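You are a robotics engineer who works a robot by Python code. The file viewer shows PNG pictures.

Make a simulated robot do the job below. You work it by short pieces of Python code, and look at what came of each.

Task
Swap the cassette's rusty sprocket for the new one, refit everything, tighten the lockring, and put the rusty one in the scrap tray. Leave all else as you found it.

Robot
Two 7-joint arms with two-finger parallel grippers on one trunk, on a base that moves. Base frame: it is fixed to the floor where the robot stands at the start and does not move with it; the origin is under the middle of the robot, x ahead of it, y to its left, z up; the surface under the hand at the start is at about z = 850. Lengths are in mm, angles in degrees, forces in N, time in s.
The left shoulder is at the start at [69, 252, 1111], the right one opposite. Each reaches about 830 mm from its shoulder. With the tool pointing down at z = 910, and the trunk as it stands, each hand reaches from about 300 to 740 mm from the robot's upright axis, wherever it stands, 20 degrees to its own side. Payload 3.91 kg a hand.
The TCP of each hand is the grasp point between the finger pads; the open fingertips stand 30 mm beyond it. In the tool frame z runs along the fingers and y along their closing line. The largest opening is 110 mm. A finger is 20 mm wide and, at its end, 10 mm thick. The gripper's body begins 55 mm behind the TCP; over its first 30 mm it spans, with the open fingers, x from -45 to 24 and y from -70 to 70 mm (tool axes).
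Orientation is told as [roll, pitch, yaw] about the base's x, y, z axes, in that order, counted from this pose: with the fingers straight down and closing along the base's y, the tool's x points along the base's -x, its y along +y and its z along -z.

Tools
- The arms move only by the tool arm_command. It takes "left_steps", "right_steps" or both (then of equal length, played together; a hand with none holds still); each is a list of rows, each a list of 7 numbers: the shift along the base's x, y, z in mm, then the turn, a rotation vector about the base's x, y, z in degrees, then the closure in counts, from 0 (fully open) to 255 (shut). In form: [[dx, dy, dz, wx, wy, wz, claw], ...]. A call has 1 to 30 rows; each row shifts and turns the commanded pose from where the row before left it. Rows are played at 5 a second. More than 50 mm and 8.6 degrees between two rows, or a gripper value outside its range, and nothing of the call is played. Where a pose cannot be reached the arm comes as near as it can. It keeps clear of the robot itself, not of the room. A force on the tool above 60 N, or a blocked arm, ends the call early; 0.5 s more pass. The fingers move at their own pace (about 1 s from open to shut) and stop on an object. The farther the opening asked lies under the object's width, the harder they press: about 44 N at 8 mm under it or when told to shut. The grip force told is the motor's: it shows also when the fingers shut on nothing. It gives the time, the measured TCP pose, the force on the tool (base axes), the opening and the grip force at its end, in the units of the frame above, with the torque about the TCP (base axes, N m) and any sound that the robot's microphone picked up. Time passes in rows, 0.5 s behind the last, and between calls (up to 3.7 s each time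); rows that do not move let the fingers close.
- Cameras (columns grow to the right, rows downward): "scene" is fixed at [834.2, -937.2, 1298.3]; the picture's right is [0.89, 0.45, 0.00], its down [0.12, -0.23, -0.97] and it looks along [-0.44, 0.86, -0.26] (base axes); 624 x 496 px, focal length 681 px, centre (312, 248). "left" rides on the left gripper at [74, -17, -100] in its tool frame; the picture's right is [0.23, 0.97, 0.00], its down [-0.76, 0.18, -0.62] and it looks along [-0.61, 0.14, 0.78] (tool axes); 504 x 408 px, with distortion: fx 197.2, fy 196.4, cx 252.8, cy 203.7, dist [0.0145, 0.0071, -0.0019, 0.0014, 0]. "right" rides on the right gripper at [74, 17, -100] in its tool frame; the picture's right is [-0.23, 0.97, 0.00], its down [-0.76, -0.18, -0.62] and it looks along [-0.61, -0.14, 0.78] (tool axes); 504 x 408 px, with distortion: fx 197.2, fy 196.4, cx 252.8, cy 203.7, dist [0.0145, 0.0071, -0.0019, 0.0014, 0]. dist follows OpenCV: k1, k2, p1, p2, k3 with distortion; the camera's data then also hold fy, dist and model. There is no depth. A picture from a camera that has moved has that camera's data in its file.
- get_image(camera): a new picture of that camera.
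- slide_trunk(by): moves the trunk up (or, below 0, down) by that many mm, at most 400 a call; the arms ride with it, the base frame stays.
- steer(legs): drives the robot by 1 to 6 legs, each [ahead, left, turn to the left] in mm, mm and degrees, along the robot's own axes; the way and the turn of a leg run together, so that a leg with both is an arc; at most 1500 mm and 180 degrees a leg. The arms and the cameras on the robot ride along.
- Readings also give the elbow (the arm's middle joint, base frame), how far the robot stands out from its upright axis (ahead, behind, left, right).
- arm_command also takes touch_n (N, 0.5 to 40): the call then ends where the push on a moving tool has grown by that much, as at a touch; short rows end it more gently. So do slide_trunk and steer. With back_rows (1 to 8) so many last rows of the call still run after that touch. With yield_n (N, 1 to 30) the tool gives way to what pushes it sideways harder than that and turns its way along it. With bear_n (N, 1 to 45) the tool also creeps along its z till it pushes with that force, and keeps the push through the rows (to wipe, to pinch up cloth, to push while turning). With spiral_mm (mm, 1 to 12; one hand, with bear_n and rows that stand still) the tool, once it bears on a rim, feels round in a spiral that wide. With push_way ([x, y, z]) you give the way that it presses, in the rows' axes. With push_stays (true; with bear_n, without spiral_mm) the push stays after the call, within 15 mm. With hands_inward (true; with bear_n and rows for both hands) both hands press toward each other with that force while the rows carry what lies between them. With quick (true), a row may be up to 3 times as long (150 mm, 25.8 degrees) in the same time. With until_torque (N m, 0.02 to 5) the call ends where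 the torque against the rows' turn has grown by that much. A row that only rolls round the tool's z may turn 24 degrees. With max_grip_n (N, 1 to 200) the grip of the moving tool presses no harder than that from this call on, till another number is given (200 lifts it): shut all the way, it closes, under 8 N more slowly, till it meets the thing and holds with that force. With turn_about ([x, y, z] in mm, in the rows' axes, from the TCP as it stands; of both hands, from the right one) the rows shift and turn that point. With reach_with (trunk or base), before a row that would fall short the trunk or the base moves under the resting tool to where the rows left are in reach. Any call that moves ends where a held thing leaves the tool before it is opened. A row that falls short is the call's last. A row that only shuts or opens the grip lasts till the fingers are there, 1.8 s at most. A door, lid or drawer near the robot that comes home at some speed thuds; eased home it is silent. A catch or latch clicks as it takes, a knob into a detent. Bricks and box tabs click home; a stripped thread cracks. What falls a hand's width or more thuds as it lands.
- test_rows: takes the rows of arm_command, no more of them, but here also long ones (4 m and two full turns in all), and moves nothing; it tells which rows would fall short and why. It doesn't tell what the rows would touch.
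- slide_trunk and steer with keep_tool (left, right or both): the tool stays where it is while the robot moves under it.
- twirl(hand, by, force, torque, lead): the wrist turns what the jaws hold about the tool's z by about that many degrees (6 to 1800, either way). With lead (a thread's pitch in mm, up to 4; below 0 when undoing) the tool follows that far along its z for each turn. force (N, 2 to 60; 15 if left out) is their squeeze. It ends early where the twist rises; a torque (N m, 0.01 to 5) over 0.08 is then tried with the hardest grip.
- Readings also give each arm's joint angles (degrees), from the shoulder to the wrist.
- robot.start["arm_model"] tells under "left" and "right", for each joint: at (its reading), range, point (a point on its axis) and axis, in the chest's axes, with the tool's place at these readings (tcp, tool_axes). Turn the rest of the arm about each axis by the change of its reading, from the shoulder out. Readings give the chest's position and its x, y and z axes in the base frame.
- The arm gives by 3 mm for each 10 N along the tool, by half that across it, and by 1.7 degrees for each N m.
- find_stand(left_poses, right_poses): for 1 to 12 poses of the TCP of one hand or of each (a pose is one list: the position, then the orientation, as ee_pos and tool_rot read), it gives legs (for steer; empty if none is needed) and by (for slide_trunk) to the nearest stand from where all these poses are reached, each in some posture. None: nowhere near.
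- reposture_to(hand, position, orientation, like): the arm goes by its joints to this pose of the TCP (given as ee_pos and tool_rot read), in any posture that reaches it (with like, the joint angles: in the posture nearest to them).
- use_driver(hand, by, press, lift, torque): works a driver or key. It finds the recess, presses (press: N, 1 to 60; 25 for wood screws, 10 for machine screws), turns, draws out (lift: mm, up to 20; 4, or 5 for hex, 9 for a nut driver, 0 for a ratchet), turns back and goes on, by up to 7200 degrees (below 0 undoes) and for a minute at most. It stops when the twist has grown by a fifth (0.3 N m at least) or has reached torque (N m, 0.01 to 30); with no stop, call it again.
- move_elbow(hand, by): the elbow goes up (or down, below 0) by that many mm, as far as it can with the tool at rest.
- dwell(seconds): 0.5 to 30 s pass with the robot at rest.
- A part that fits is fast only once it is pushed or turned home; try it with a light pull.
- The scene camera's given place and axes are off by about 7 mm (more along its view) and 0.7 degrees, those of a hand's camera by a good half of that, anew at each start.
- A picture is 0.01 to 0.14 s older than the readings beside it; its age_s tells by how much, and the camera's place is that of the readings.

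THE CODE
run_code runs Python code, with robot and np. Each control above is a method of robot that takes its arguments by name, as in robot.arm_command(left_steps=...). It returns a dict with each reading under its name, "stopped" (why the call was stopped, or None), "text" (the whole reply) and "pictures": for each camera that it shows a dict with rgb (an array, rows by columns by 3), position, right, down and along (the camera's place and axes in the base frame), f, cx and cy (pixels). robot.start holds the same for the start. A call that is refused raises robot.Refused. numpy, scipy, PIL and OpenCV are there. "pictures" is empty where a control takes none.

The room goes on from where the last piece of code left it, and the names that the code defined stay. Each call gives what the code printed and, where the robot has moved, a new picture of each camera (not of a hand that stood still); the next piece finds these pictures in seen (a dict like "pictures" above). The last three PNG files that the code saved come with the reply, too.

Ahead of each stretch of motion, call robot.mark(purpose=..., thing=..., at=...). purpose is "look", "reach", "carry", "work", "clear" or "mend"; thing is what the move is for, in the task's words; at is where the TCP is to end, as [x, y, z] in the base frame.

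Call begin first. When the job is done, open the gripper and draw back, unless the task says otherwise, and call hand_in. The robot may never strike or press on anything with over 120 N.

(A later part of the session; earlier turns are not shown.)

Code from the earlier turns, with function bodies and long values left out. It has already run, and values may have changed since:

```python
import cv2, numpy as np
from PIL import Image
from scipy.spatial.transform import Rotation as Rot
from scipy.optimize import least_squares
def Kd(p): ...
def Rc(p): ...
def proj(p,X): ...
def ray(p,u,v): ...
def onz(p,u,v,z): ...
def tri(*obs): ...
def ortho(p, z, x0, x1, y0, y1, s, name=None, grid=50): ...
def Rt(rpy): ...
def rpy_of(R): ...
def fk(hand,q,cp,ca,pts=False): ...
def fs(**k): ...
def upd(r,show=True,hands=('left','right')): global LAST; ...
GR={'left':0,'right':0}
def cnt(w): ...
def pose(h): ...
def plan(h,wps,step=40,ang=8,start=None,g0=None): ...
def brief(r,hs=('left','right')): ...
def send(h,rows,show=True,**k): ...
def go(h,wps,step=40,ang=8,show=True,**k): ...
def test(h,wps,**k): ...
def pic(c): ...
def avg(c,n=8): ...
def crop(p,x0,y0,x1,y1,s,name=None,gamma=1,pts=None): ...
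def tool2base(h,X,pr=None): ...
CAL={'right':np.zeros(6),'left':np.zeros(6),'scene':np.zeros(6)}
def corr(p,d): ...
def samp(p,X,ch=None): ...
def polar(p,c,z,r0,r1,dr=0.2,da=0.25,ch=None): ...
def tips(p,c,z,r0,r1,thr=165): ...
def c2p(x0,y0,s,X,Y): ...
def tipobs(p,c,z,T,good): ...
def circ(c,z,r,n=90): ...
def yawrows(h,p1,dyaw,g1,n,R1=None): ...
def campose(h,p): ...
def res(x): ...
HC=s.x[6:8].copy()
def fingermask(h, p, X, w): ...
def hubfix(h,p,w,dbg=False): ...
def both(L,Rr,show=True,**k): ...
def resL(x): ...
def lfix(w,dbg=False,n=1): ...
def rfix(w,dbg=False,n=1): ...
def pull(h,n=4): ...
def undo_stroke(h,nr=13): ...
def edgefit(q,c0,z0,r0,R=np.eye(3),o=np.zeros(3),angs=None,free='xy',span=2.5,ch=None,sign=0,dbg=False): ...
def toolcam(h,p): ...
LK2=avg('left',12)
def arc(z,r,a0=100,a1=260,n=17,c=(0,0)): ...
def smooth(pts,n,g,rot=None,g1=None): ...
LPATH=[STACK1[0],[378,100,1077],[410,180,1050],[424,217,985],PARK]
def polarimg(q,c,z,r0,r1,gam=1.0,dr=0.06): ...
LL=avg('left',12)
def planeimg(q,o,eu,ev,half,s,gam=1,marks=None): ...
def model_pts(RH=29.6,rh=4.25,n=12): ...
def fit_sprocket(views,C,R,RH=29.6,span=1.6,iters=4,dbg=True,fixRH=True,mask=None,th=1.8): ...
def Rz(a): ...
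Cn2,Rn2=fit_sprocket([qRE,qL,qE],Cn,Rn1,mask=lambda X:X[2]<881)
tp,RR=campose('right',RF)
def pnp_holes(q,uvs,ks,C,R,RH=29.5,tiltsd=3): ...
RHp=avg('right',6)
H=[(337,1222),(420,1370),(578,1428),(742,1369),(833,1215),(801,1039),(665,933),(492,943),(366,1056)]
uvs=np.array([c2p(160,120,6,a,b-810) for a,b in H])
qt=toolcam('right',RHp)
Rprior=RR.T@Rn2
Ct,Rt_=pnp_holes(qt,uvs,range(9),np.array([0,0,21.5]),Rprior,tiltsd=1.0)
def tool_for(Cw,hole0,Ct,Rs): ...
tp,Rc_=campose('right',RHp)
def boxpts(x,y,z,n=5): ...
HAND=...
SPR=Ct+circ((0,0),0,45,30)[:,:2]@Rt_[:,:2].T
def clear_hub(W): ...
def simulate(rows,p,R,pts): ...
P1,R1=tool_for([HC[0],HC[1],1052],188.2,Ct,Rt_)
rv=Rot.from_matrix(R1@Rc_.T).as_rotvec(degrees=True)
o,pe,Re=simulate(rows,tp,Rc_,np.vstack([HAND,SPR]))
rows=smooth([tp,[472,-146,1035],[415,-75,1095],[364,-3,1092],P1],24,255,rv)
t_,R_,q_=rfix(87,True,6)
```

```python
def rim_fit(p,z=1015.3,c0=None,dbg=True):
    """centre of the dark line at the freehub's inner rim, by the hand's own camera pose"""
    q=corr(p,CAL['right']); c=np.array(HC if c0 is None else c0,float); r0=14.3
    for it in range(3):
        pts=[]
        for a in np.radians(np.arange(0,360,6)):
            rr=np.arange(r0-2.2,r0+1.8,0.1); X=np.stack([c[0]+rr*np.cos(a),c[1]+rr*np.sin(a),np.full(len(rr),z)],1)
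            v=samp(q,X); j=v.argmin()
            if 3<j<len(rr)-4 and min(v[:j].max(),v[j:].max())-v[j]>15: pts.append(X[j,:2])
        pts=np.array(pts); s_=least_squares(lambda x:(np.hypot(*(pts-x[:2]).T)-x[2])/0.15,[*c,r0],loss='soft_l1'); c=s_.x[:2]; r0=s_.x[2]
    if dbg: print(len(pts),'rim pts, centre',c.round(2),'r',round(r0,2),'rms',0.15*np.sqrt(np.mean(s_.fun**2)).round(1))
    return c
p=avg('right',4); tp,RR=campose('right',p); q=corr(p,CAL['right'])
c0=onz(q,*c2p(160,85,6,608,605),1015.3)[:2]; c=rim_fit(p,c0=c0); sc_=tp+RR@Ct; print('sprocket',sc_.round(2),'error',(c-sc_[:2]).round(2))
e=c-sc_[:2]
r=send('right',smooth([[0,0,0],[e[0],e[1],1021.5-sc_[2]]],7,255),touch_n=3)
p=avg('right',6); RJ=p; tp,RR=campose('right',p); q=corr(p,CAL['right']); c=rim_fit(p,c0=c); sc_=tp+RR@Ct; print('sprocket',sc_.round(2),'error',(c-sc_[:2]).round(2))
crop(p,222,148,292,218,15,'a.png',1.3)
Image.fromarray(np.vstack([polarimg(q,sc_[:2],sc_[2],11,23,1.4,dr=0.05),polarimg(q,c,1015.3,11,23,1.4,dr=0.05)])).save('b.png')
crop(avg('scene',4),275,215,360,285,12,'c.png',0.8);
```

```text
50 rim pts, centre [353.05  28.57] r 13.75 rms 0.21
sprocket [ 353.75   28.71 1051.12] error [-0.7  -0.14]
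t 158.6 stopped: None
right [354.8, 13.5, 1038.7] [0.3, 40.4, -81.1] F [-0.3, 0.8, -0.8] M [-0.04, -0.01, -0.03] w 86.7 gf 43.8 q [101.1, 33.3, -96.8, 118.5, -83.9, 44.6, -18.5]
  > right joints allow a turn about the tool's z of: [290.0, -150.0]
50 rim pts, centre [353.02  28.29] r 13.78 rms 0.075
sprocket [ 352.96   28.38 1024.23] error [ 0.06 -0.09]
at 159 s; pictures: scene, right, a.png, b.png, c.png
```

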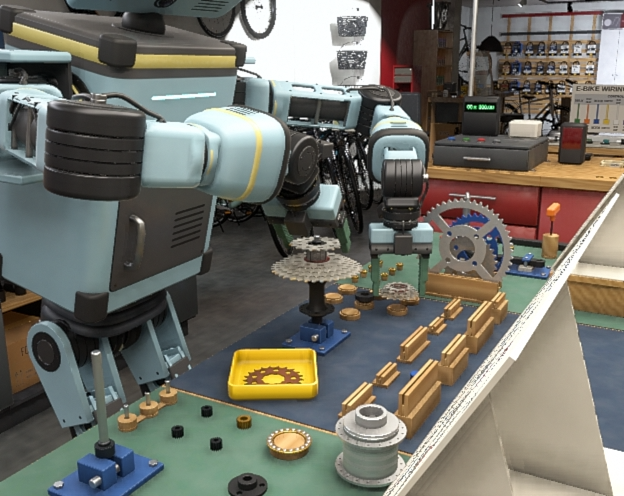

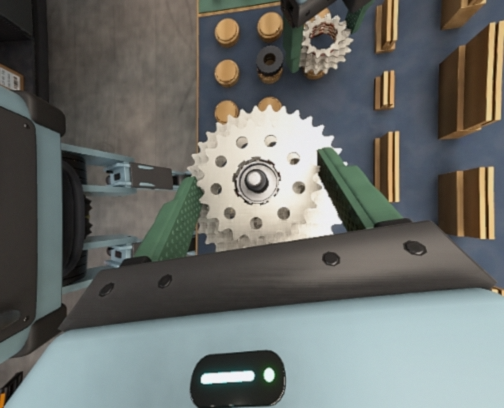

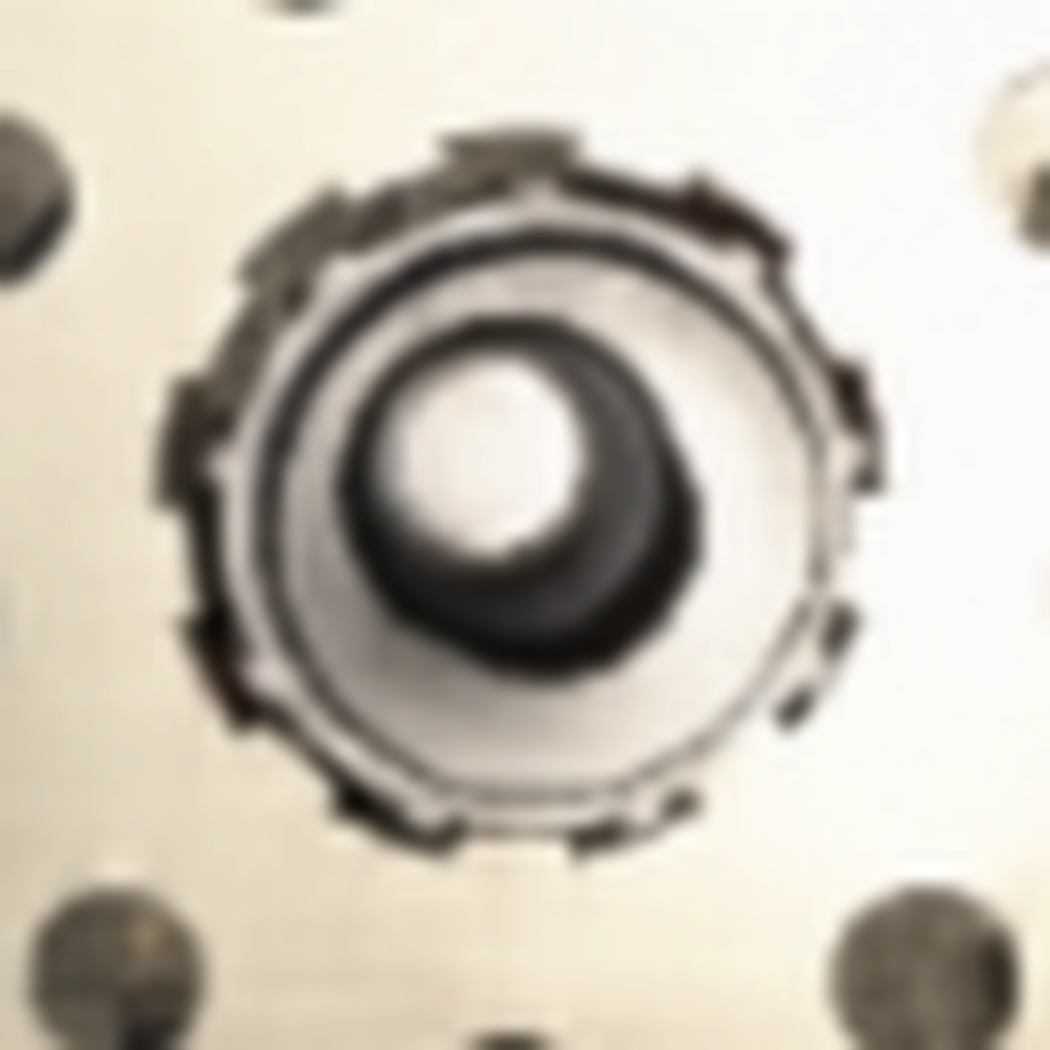

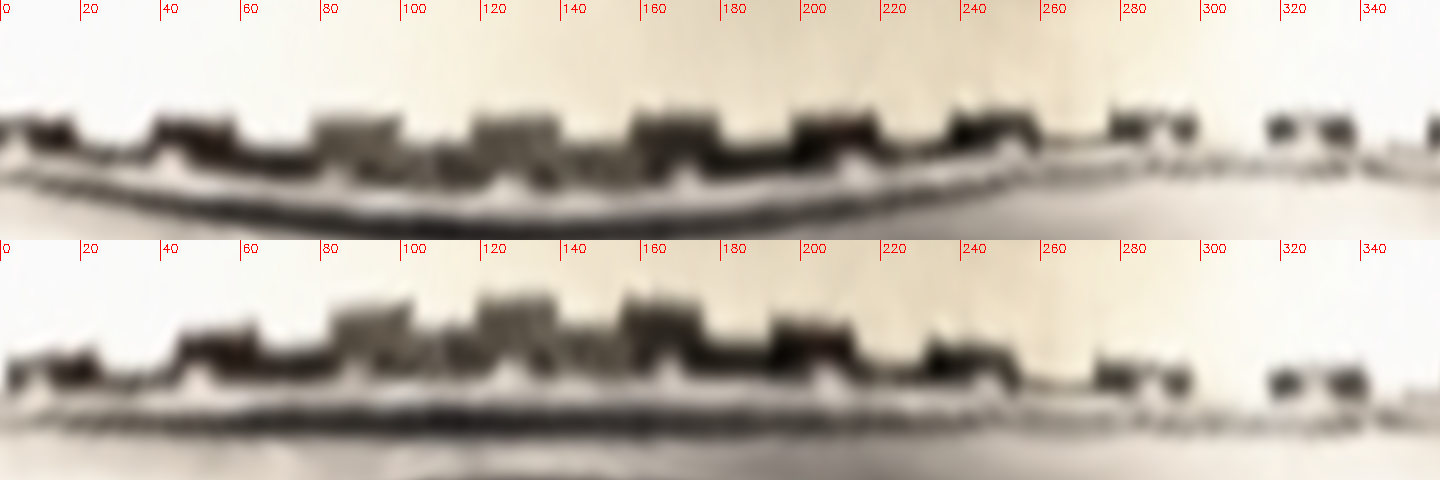

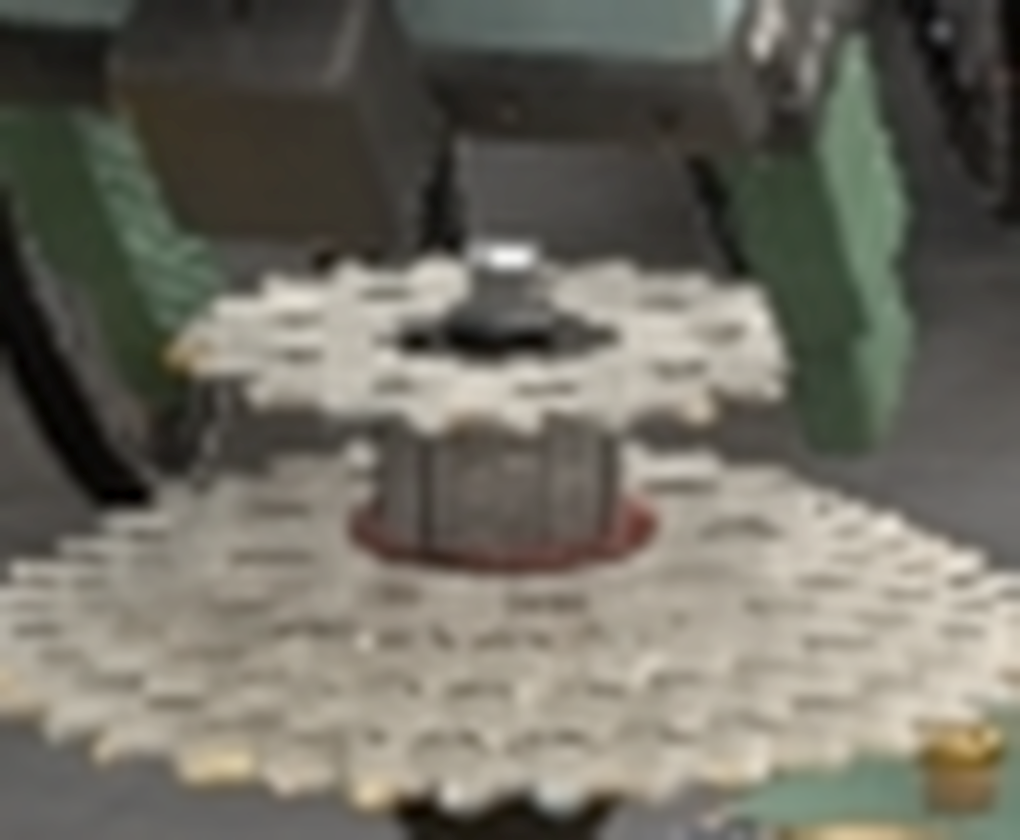

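```python
r=send('right',[[0,0,-2,0,0,0,255]]*2+[[0,0,-1.1,0,0,0,255]]*14,touch_n=2.5)
p=avg('right',6); RK=p; tp,RR=campose('right',p); sc_=tp+RR@Ct; print('sprocket',sc_.round(2))
Image.fromarray(np.hstack([crop(x,195,120,320,240,6,None,1.3) for x in (RJ,RK)])).save('a.png')
crop(avg('scene',4),275,215,360,285,12,'c.png',0.8);
```

```text
t 160.4 stopped: stopped in row 6 (right hand): the force on the tool changed by as much as was asked; the commanded pose now lies on the row's line, as far along as the tool got
right [355.0, 14.2, 1031.6] [-0.1, 40.6, -81.6] F [-0.3, -0.5, -0.4] M [0.01, 0.02, 0.0] w 86.7 gf 44.2 q [100.3, 33.3, -97.1, 118.2, -84.4, 44.3, -18.8]
  > right joints allow a turn about the tool's z of: [290.0, -150.0]
  > stopped in row 6 (right hand): the force on the tool changed by as much as was asked; the commanded pose now lies on the row's line, as far along as the tool got
sprocket [ 352.57   27.99 1016.4 ]
at 160 s; pictures: scene, right, a.png, c.png
```

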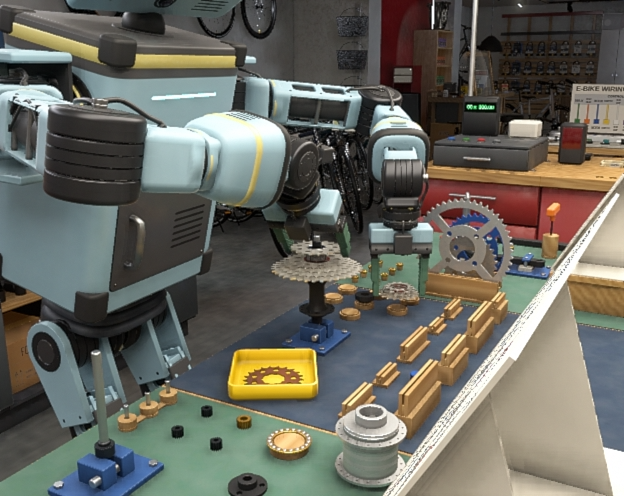

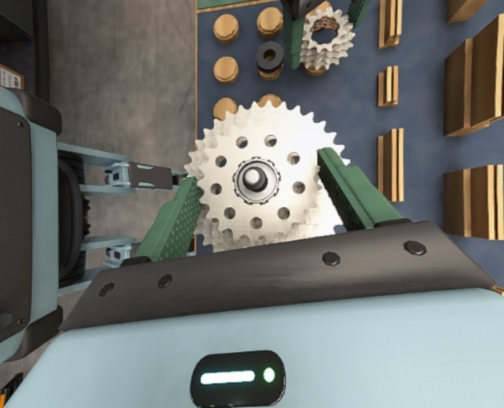

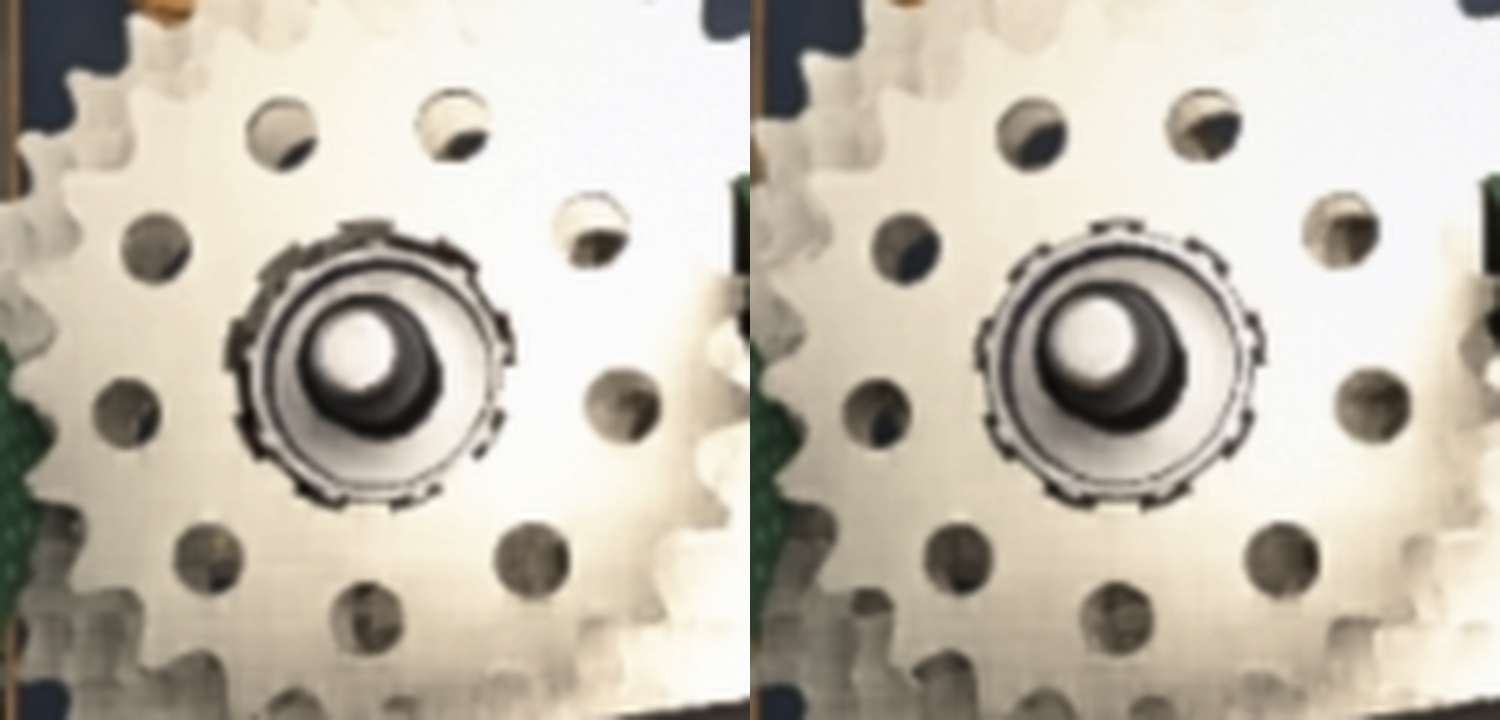

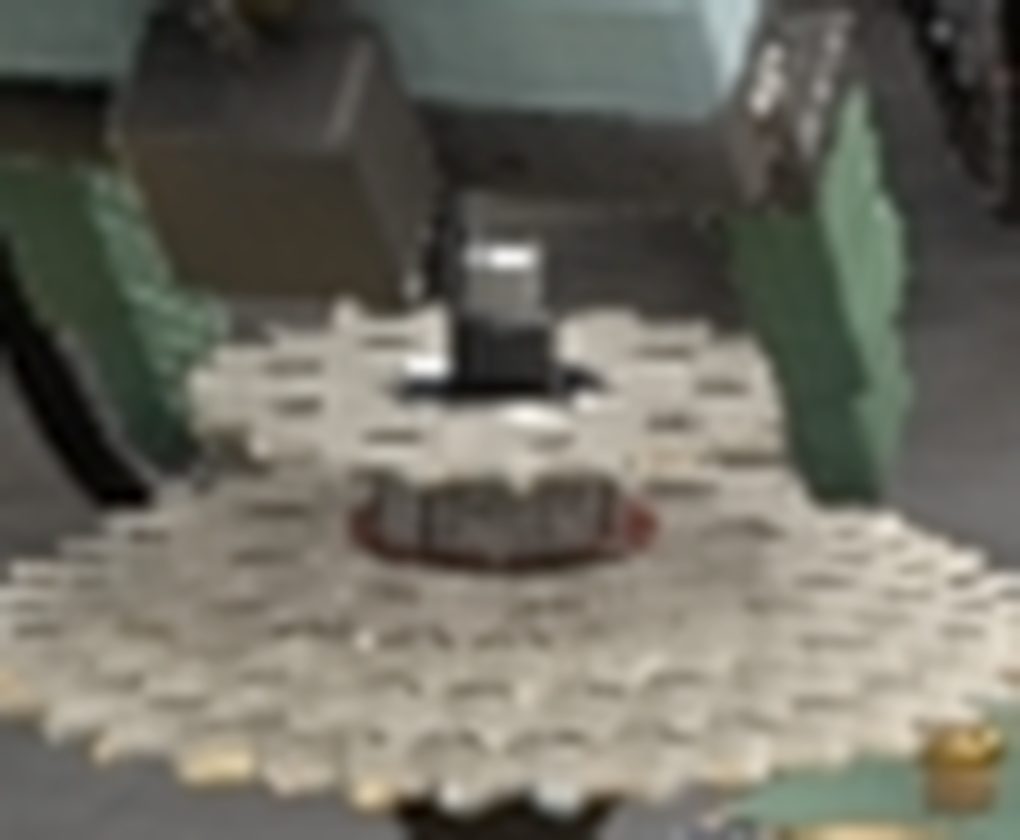

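```python
RK=avg('right',10); q=corr(RK,CAL['right']); c=rim_fit(RK,z=sc_[2]-1.0,c0=c); print('error',(c-sc_[:2]).round(2))
ortho(q,sc_[2]-0.5,sc_[0]-22,sc_[0]+22,sc_[1]-22,sc_[1]+22,24,'a.png',grid=0)
Image.fromarray(np.vstack([polarimg(q,sc_[:2],sc_[2]-0.5,12,20,1.6,dr=0.025),polarimg(q,c,sc_[2]-1.0,12,20,1.6,dr=0.025)])).save('b.png')
```

```text
44 rim pts, centre [352.67  27.95] r 13.63 rms 0.075
error [ 0.1  -0.04]
at 160 s; pictures: a.png, b.png
```

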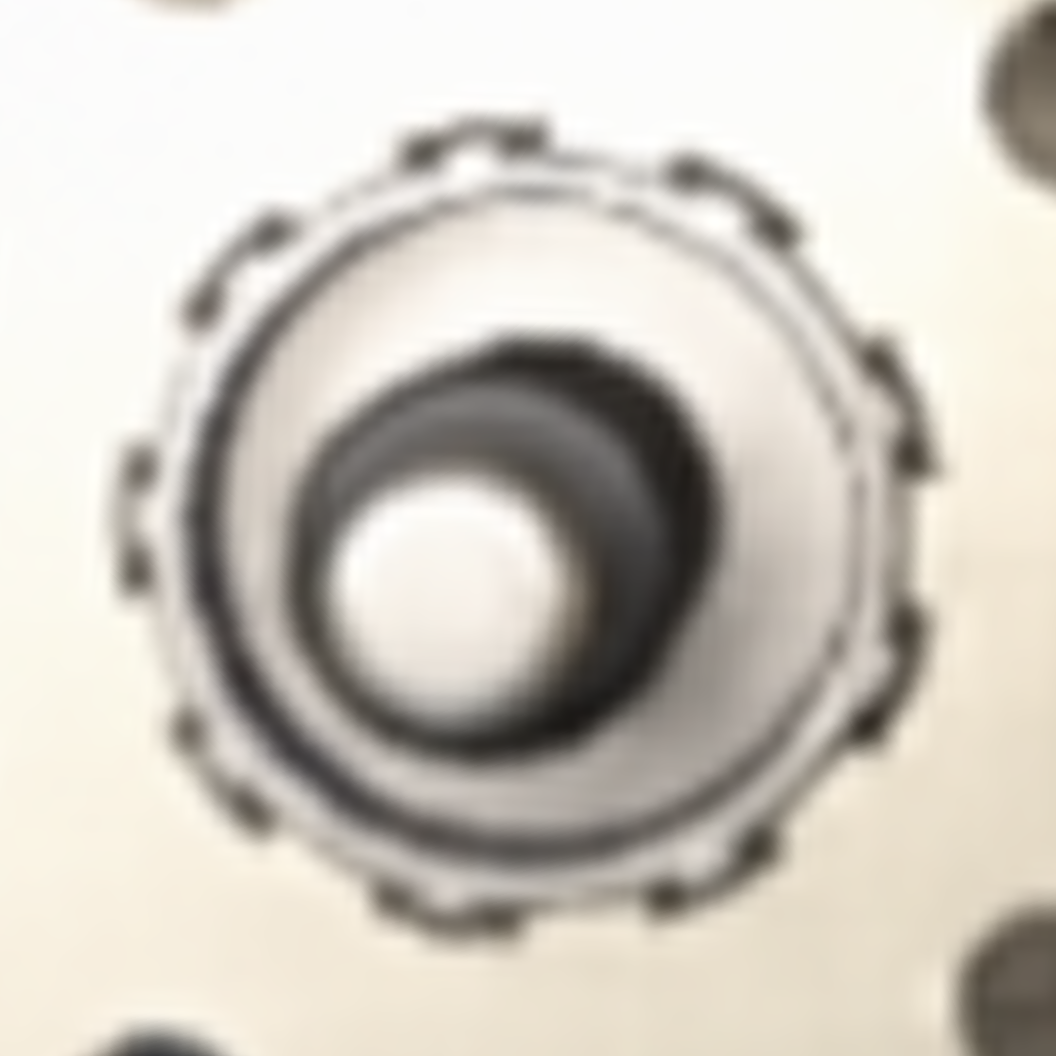

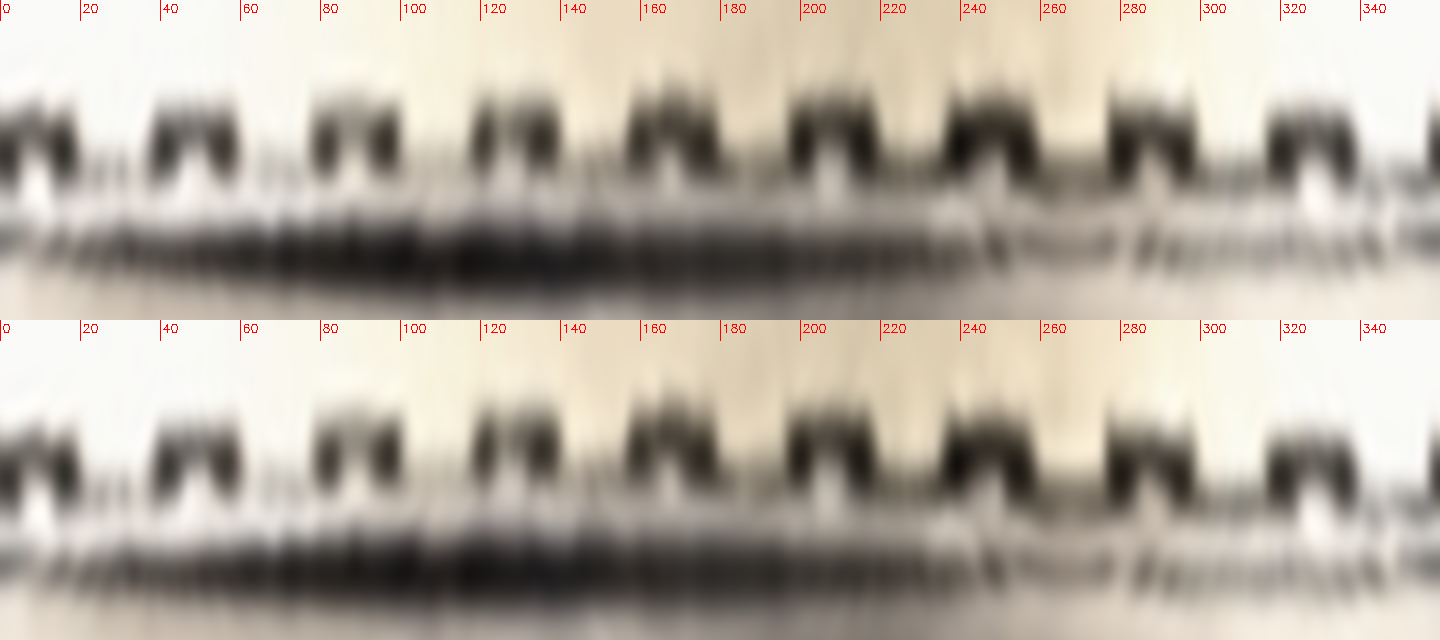

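```python
r=send('right',[[0.1,0.35,0,0,0,0,255]]+[[0,0,-0.7,0,0,0,255]]*3+[[0,0,-1.1,0,0,0,255]]*9,touch_n=3.5)
p=avg('right',6); RL=p; tp,RR=campose('right',p); sc_=tp+RR@Ct; print('sprocket',sc_.round(2))
Image.fromarray(np.hstack([crop(x,195,120,320,240,6,None,1.3) for x in (RK,RL)])).save('a.png')
q=corr(p,CAL['right']); Image.fromarray(polarimg(q,sc_[:2],sc_[2]-0.5,12,20,1.6,dr=0.025)).save('b.png')
crop(avg('scene',4),275,215,360,285,12,'c.png',0.8);
```

```text
t 163.1 stopped: stopped in row 11 (right hand): the force on the tool changed by as much as was asked; the commanded pose now lies on the row's line, as far along as the tool got
right [355.3, 14.3, 1023.7] [-0.2, 40.8, -81.7] F [-3.0, 0.1, -0.2] M [-0.01, 0.05, -0.02] w 86.7 gf 43.9 q [99.4, 33.1, -97.5, 117.7, -85.1, 43.9, -19.1]
  > right joints allow a turn about the tool's z of: [300.0, -150.0]
  > stopped in row 11 (right hand): the force on the tool changed by as much as was asked; the commanded pose now lies on the row's line, as far along as the tool got
sprocket [ 353.2    29.01 1009.33]
at 163 s; pictures: scene, right, a.png, b.png, c.png
```

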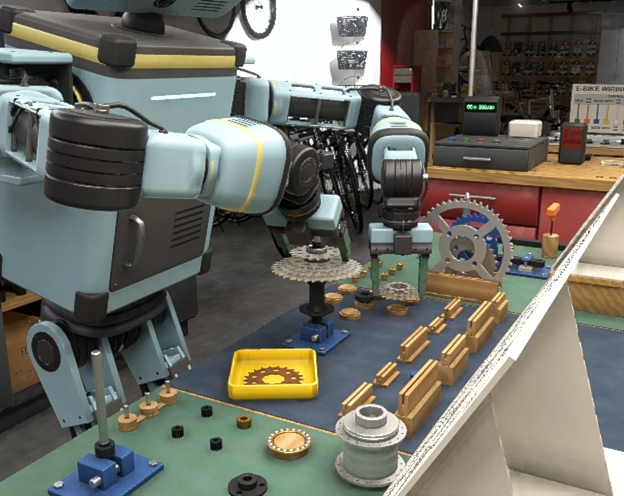

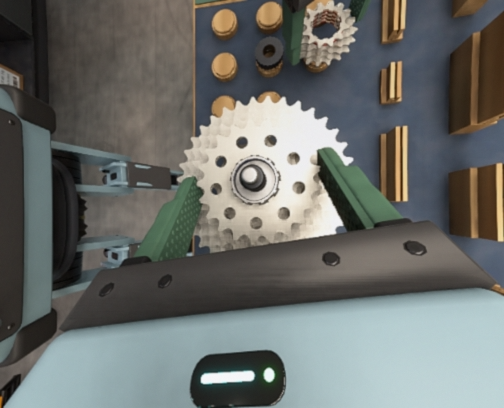

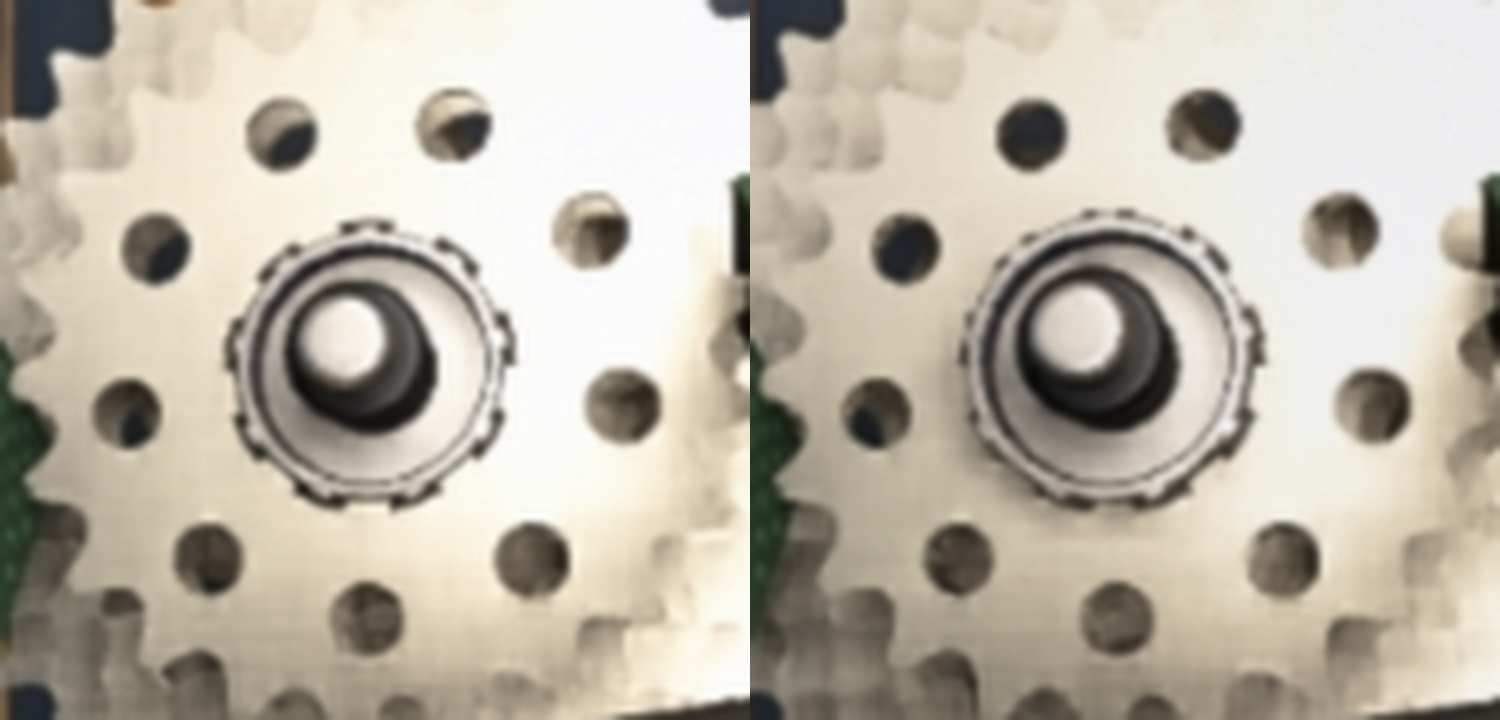

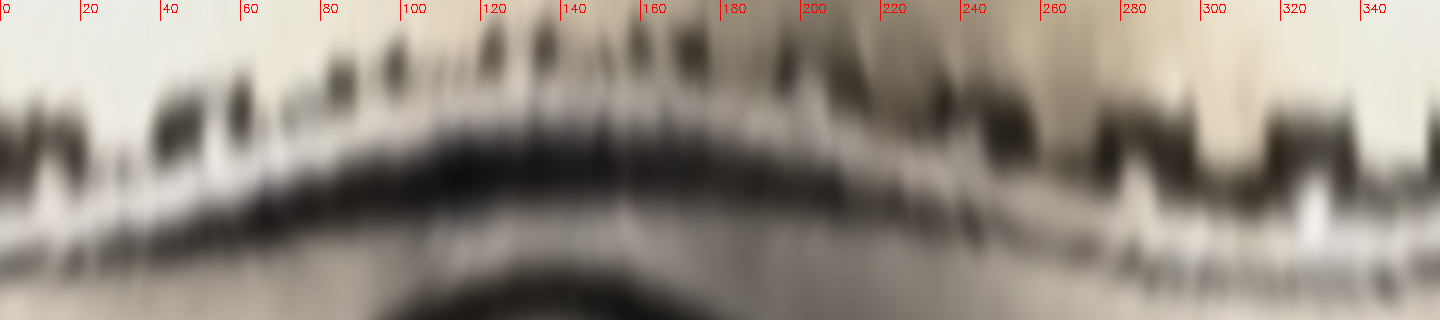

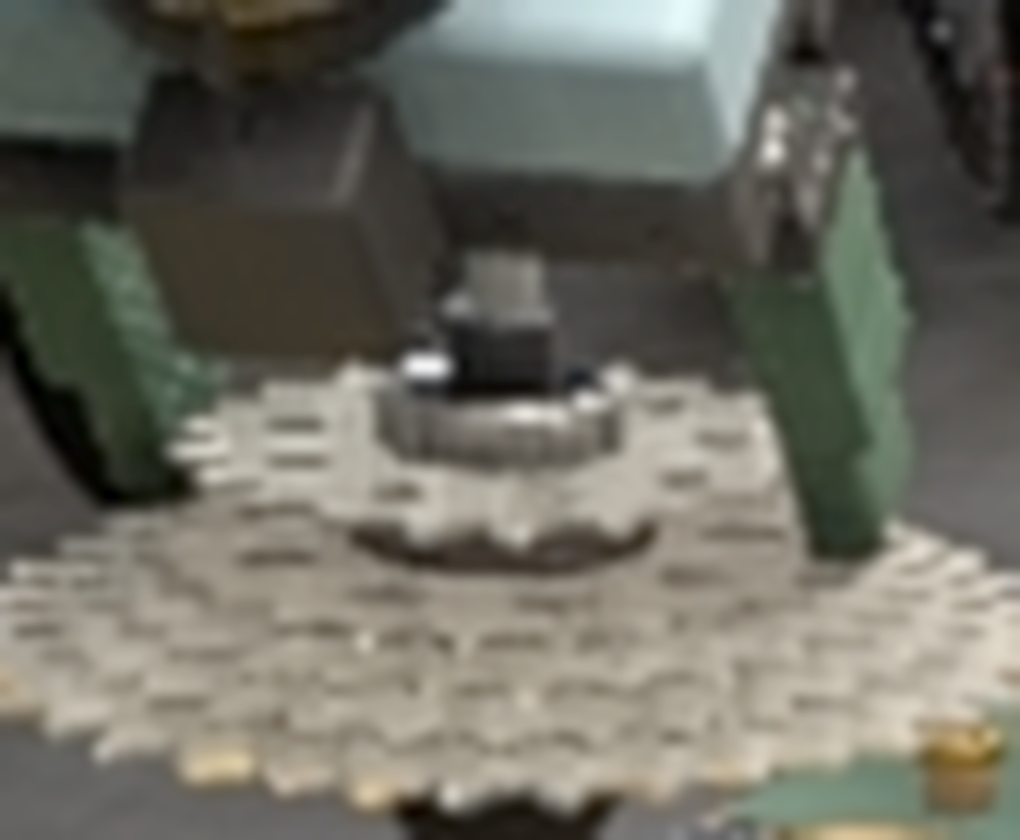

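```python
robot.mark(purpose='clear',thing='new sprocket',at=[356,5,1045])
g=cnt(97)
r=send('right',[[-0.4,0,0.6,0,0,0,255],[0,0,0,0,0,0,g],[0,0,0,0,0,0,g],[0.3,-2,6,0,0,0,g],[0.8,-6,14,0,0,0,g]])
t_,R_,q_=rfix(97,True,6); RM2=q_
crop(q_,175,95,340,250,6,'a.png',1.3)
SN=avg('scene',6)
crop(SN,275,215,360,285,12,'c.png',0.8);
```

```text
t 164.7 stopped: None
right [355.6, 7.6, 1043.9] [-0.2, 40.8, -81.7] F [0.4, -0.1, 0.3] M [-0.02, -0.04, 0.0] w 96.9 gf 0.1 q [101.0, 34.6, -95.7, 118.9, -82.6, 45.7, -19.5]
  > right joints allow a turn about the tool's z of: [290.0, -150.0]
17 teeth, rms 0.126 off [ 0.91 -0.61  0.07]
right fix [ 356.39    6.51 1044.05] [ -0.23  40.63 -81.85]
at 165 s; pictures: scene, right, a.png, c.png
```

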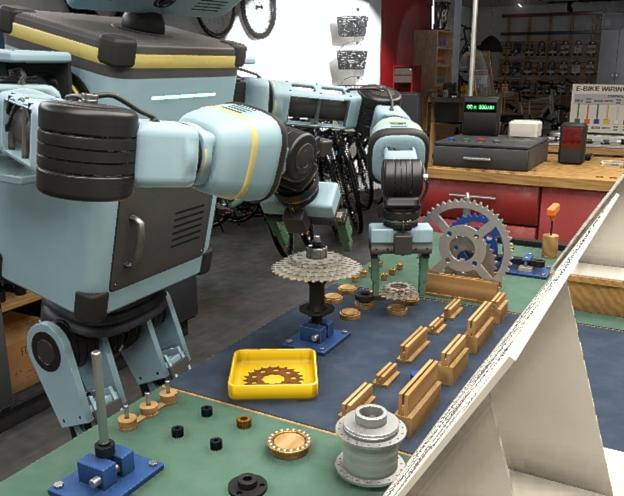

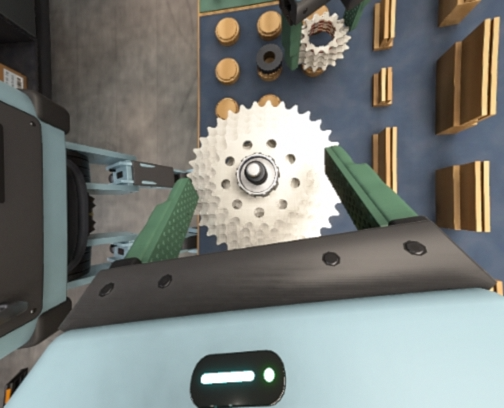

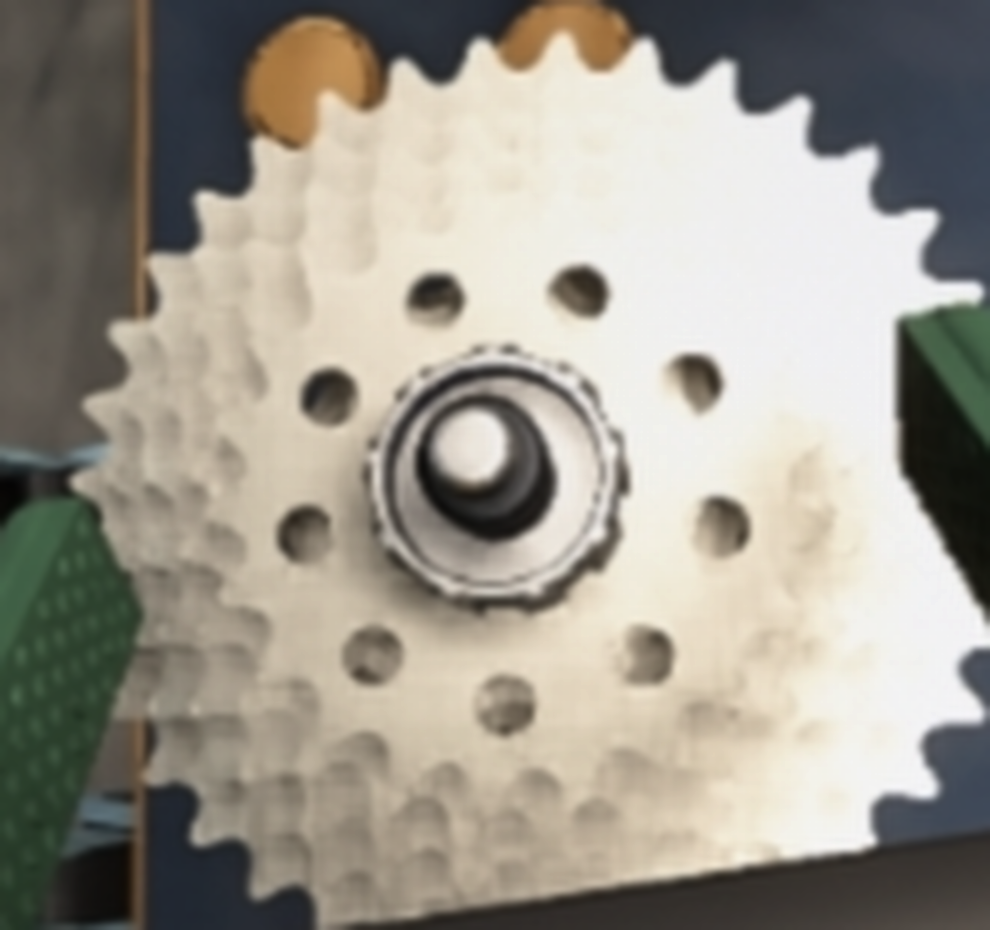

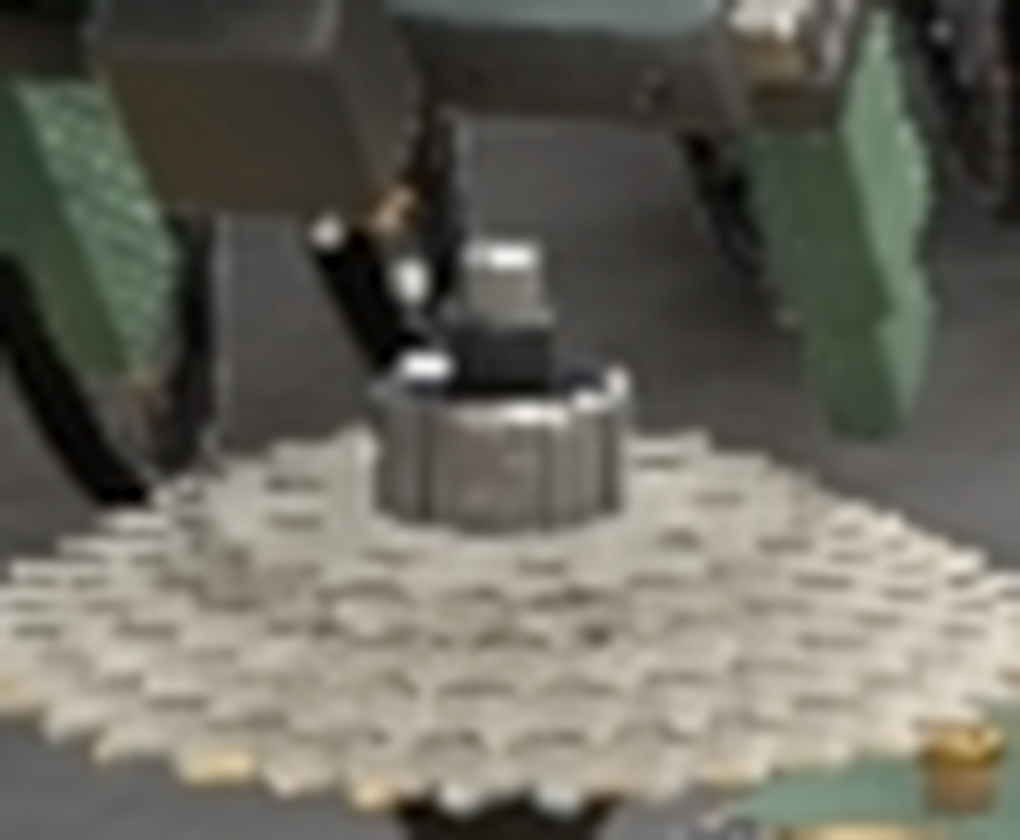

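```python
LL3=avg('left',8); Image.fromarray(np.hstack([crop(x,205,115,305,225,7,None,0.9) for x in (LL,LL3)])).save('a.png')
print('diff',np.abs(LL['rgb'][120:220,200:305].astype(float)-LL3['rgb'][120:220,200:305]).mean())
crop(RM2,285,0,365,80,13,'b.png',0.8)
crop(SN,360,270,440,325,14,'c.png',0.8);
```

```text
diff 5.469492063492064
at 165 s; pictures: a.png, b.png, c.png
```

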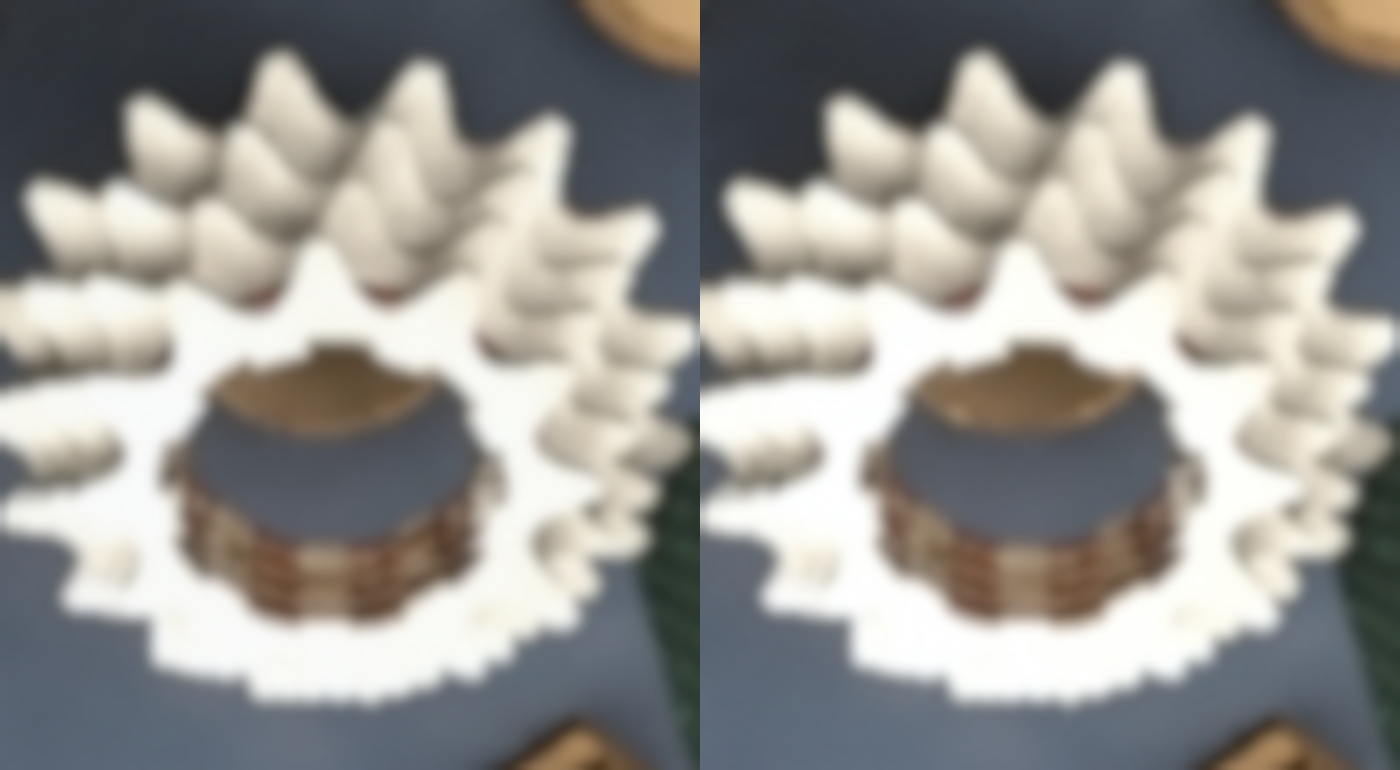

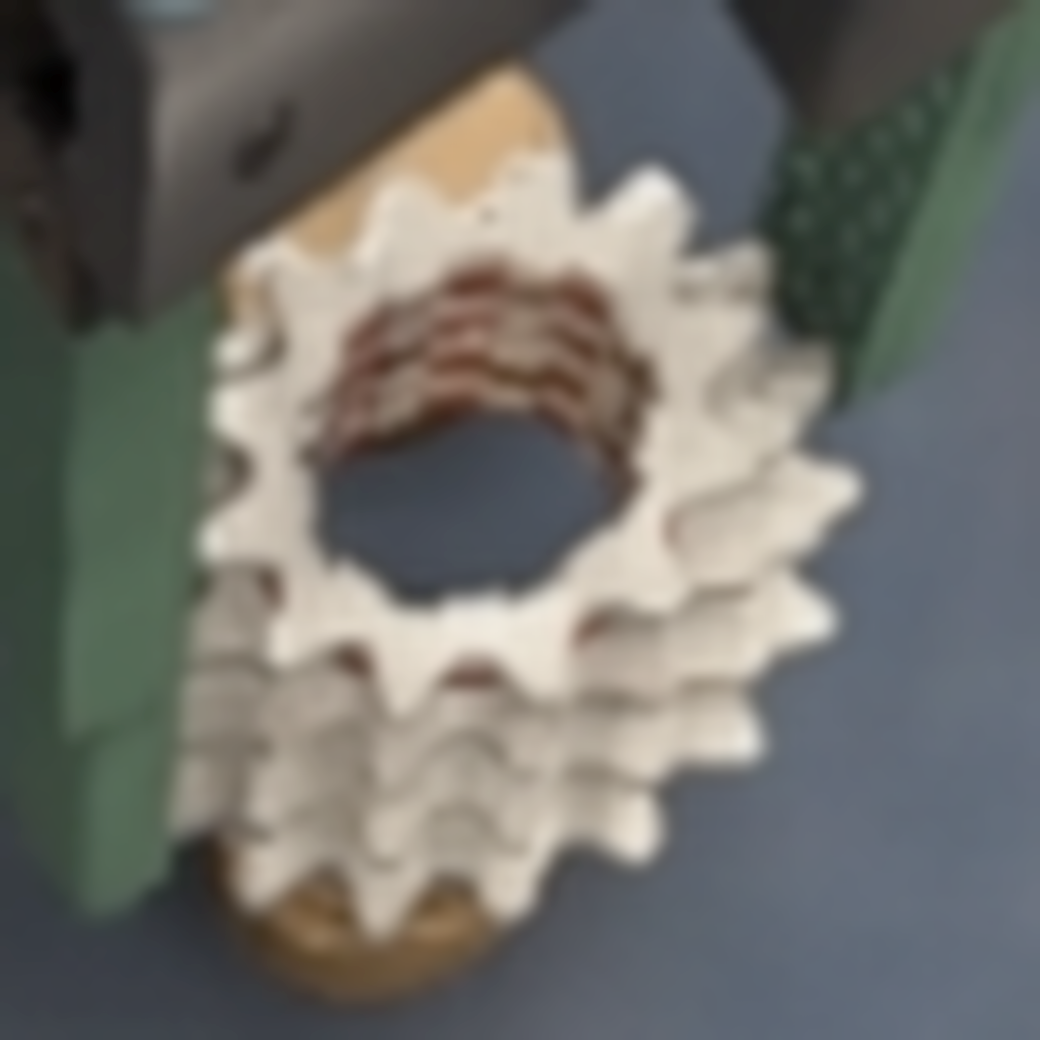

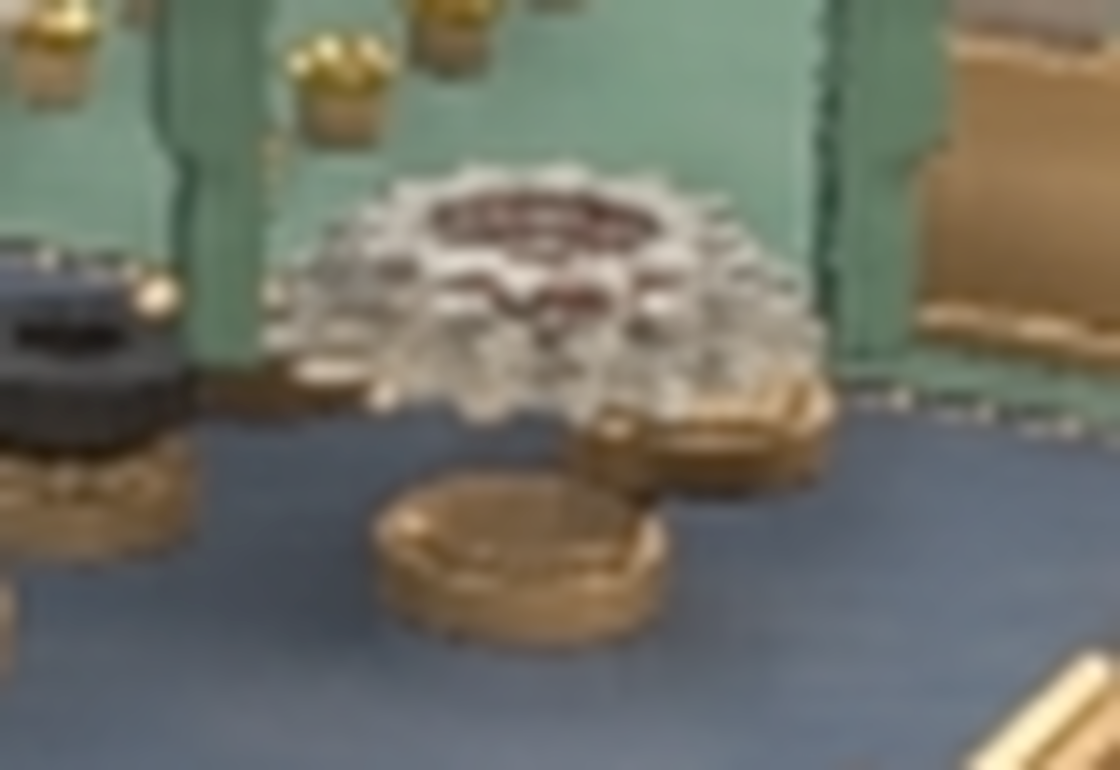

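```python
rv=Rot.from_matrix(Rt([0,0,0])@R_.T).as_rotvec(degrees=True)
Rr=smooth([t_,[362,-25,1085],[420,-90,1125],[500,-115,1140]],19,GR['right'],rv,cnt(34))
print(np.linalg.norm(np.array(Rr)[:,3:6],axis=1).max(),min(x[0] for x in simulate(Rr,t_,R_,HAND)[0][2:]))
L=[[0,0,0,0,0,0,255]]*2+smooth(LPATH[::-1],26,255)
print(both(L,Rr,test=True))
robot.mark(purpose='carry',thing='the four upper sprockets',at=[353.1,27.8,1030.5])
r=both(L,Rr)
t_,R_,q_=lfix(76,True,6); LM=q_
Image.fromarray(np.hstack([crop(x,205,115,305,225,7,None,0.9) for x in (LK2,LM)])).save('a.png')
crop(avg('scene',4),275,195,360,285,12,'c.png',0.8);
```

```text
7.406673851089786 29
every row is in reach
t 170.7 stopped: None
left [354.9, 25.4, 1075.4] [0.1, 0.2, -62.4] F [0.4, -0.4, -1.2] M [-0.01, 0.01, 0.01] w 74.9 gf 44.3 q [113.5, 19.2, -94.7, 113.8, 98.0, -85.1, 31.6]
right [497.8, -117.0, 1141.4] [0.1, 0.0, -0.2] F [-0.2, 0.2, 0.7] M [0.0, 0.04, 0.0] w 34.8 gf 0.0 q [115.3, 26.5, -90.5, 88.4, -79.4, 94.9, -117.4]
  > left joints allow a turn about the tool's z of: [200.0, -140.0]
  > right joints allow a turn about the tool's z of: [310.0, -50.0]
23 teeth, rms 0.177 off [-0.35 -0.22  1.08]
left fix [ 354.63   26.89 1076.73] [  0.08   0.31 -62.15]
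at 171 s; pictures: scene, right, left, a.png, c.png
```

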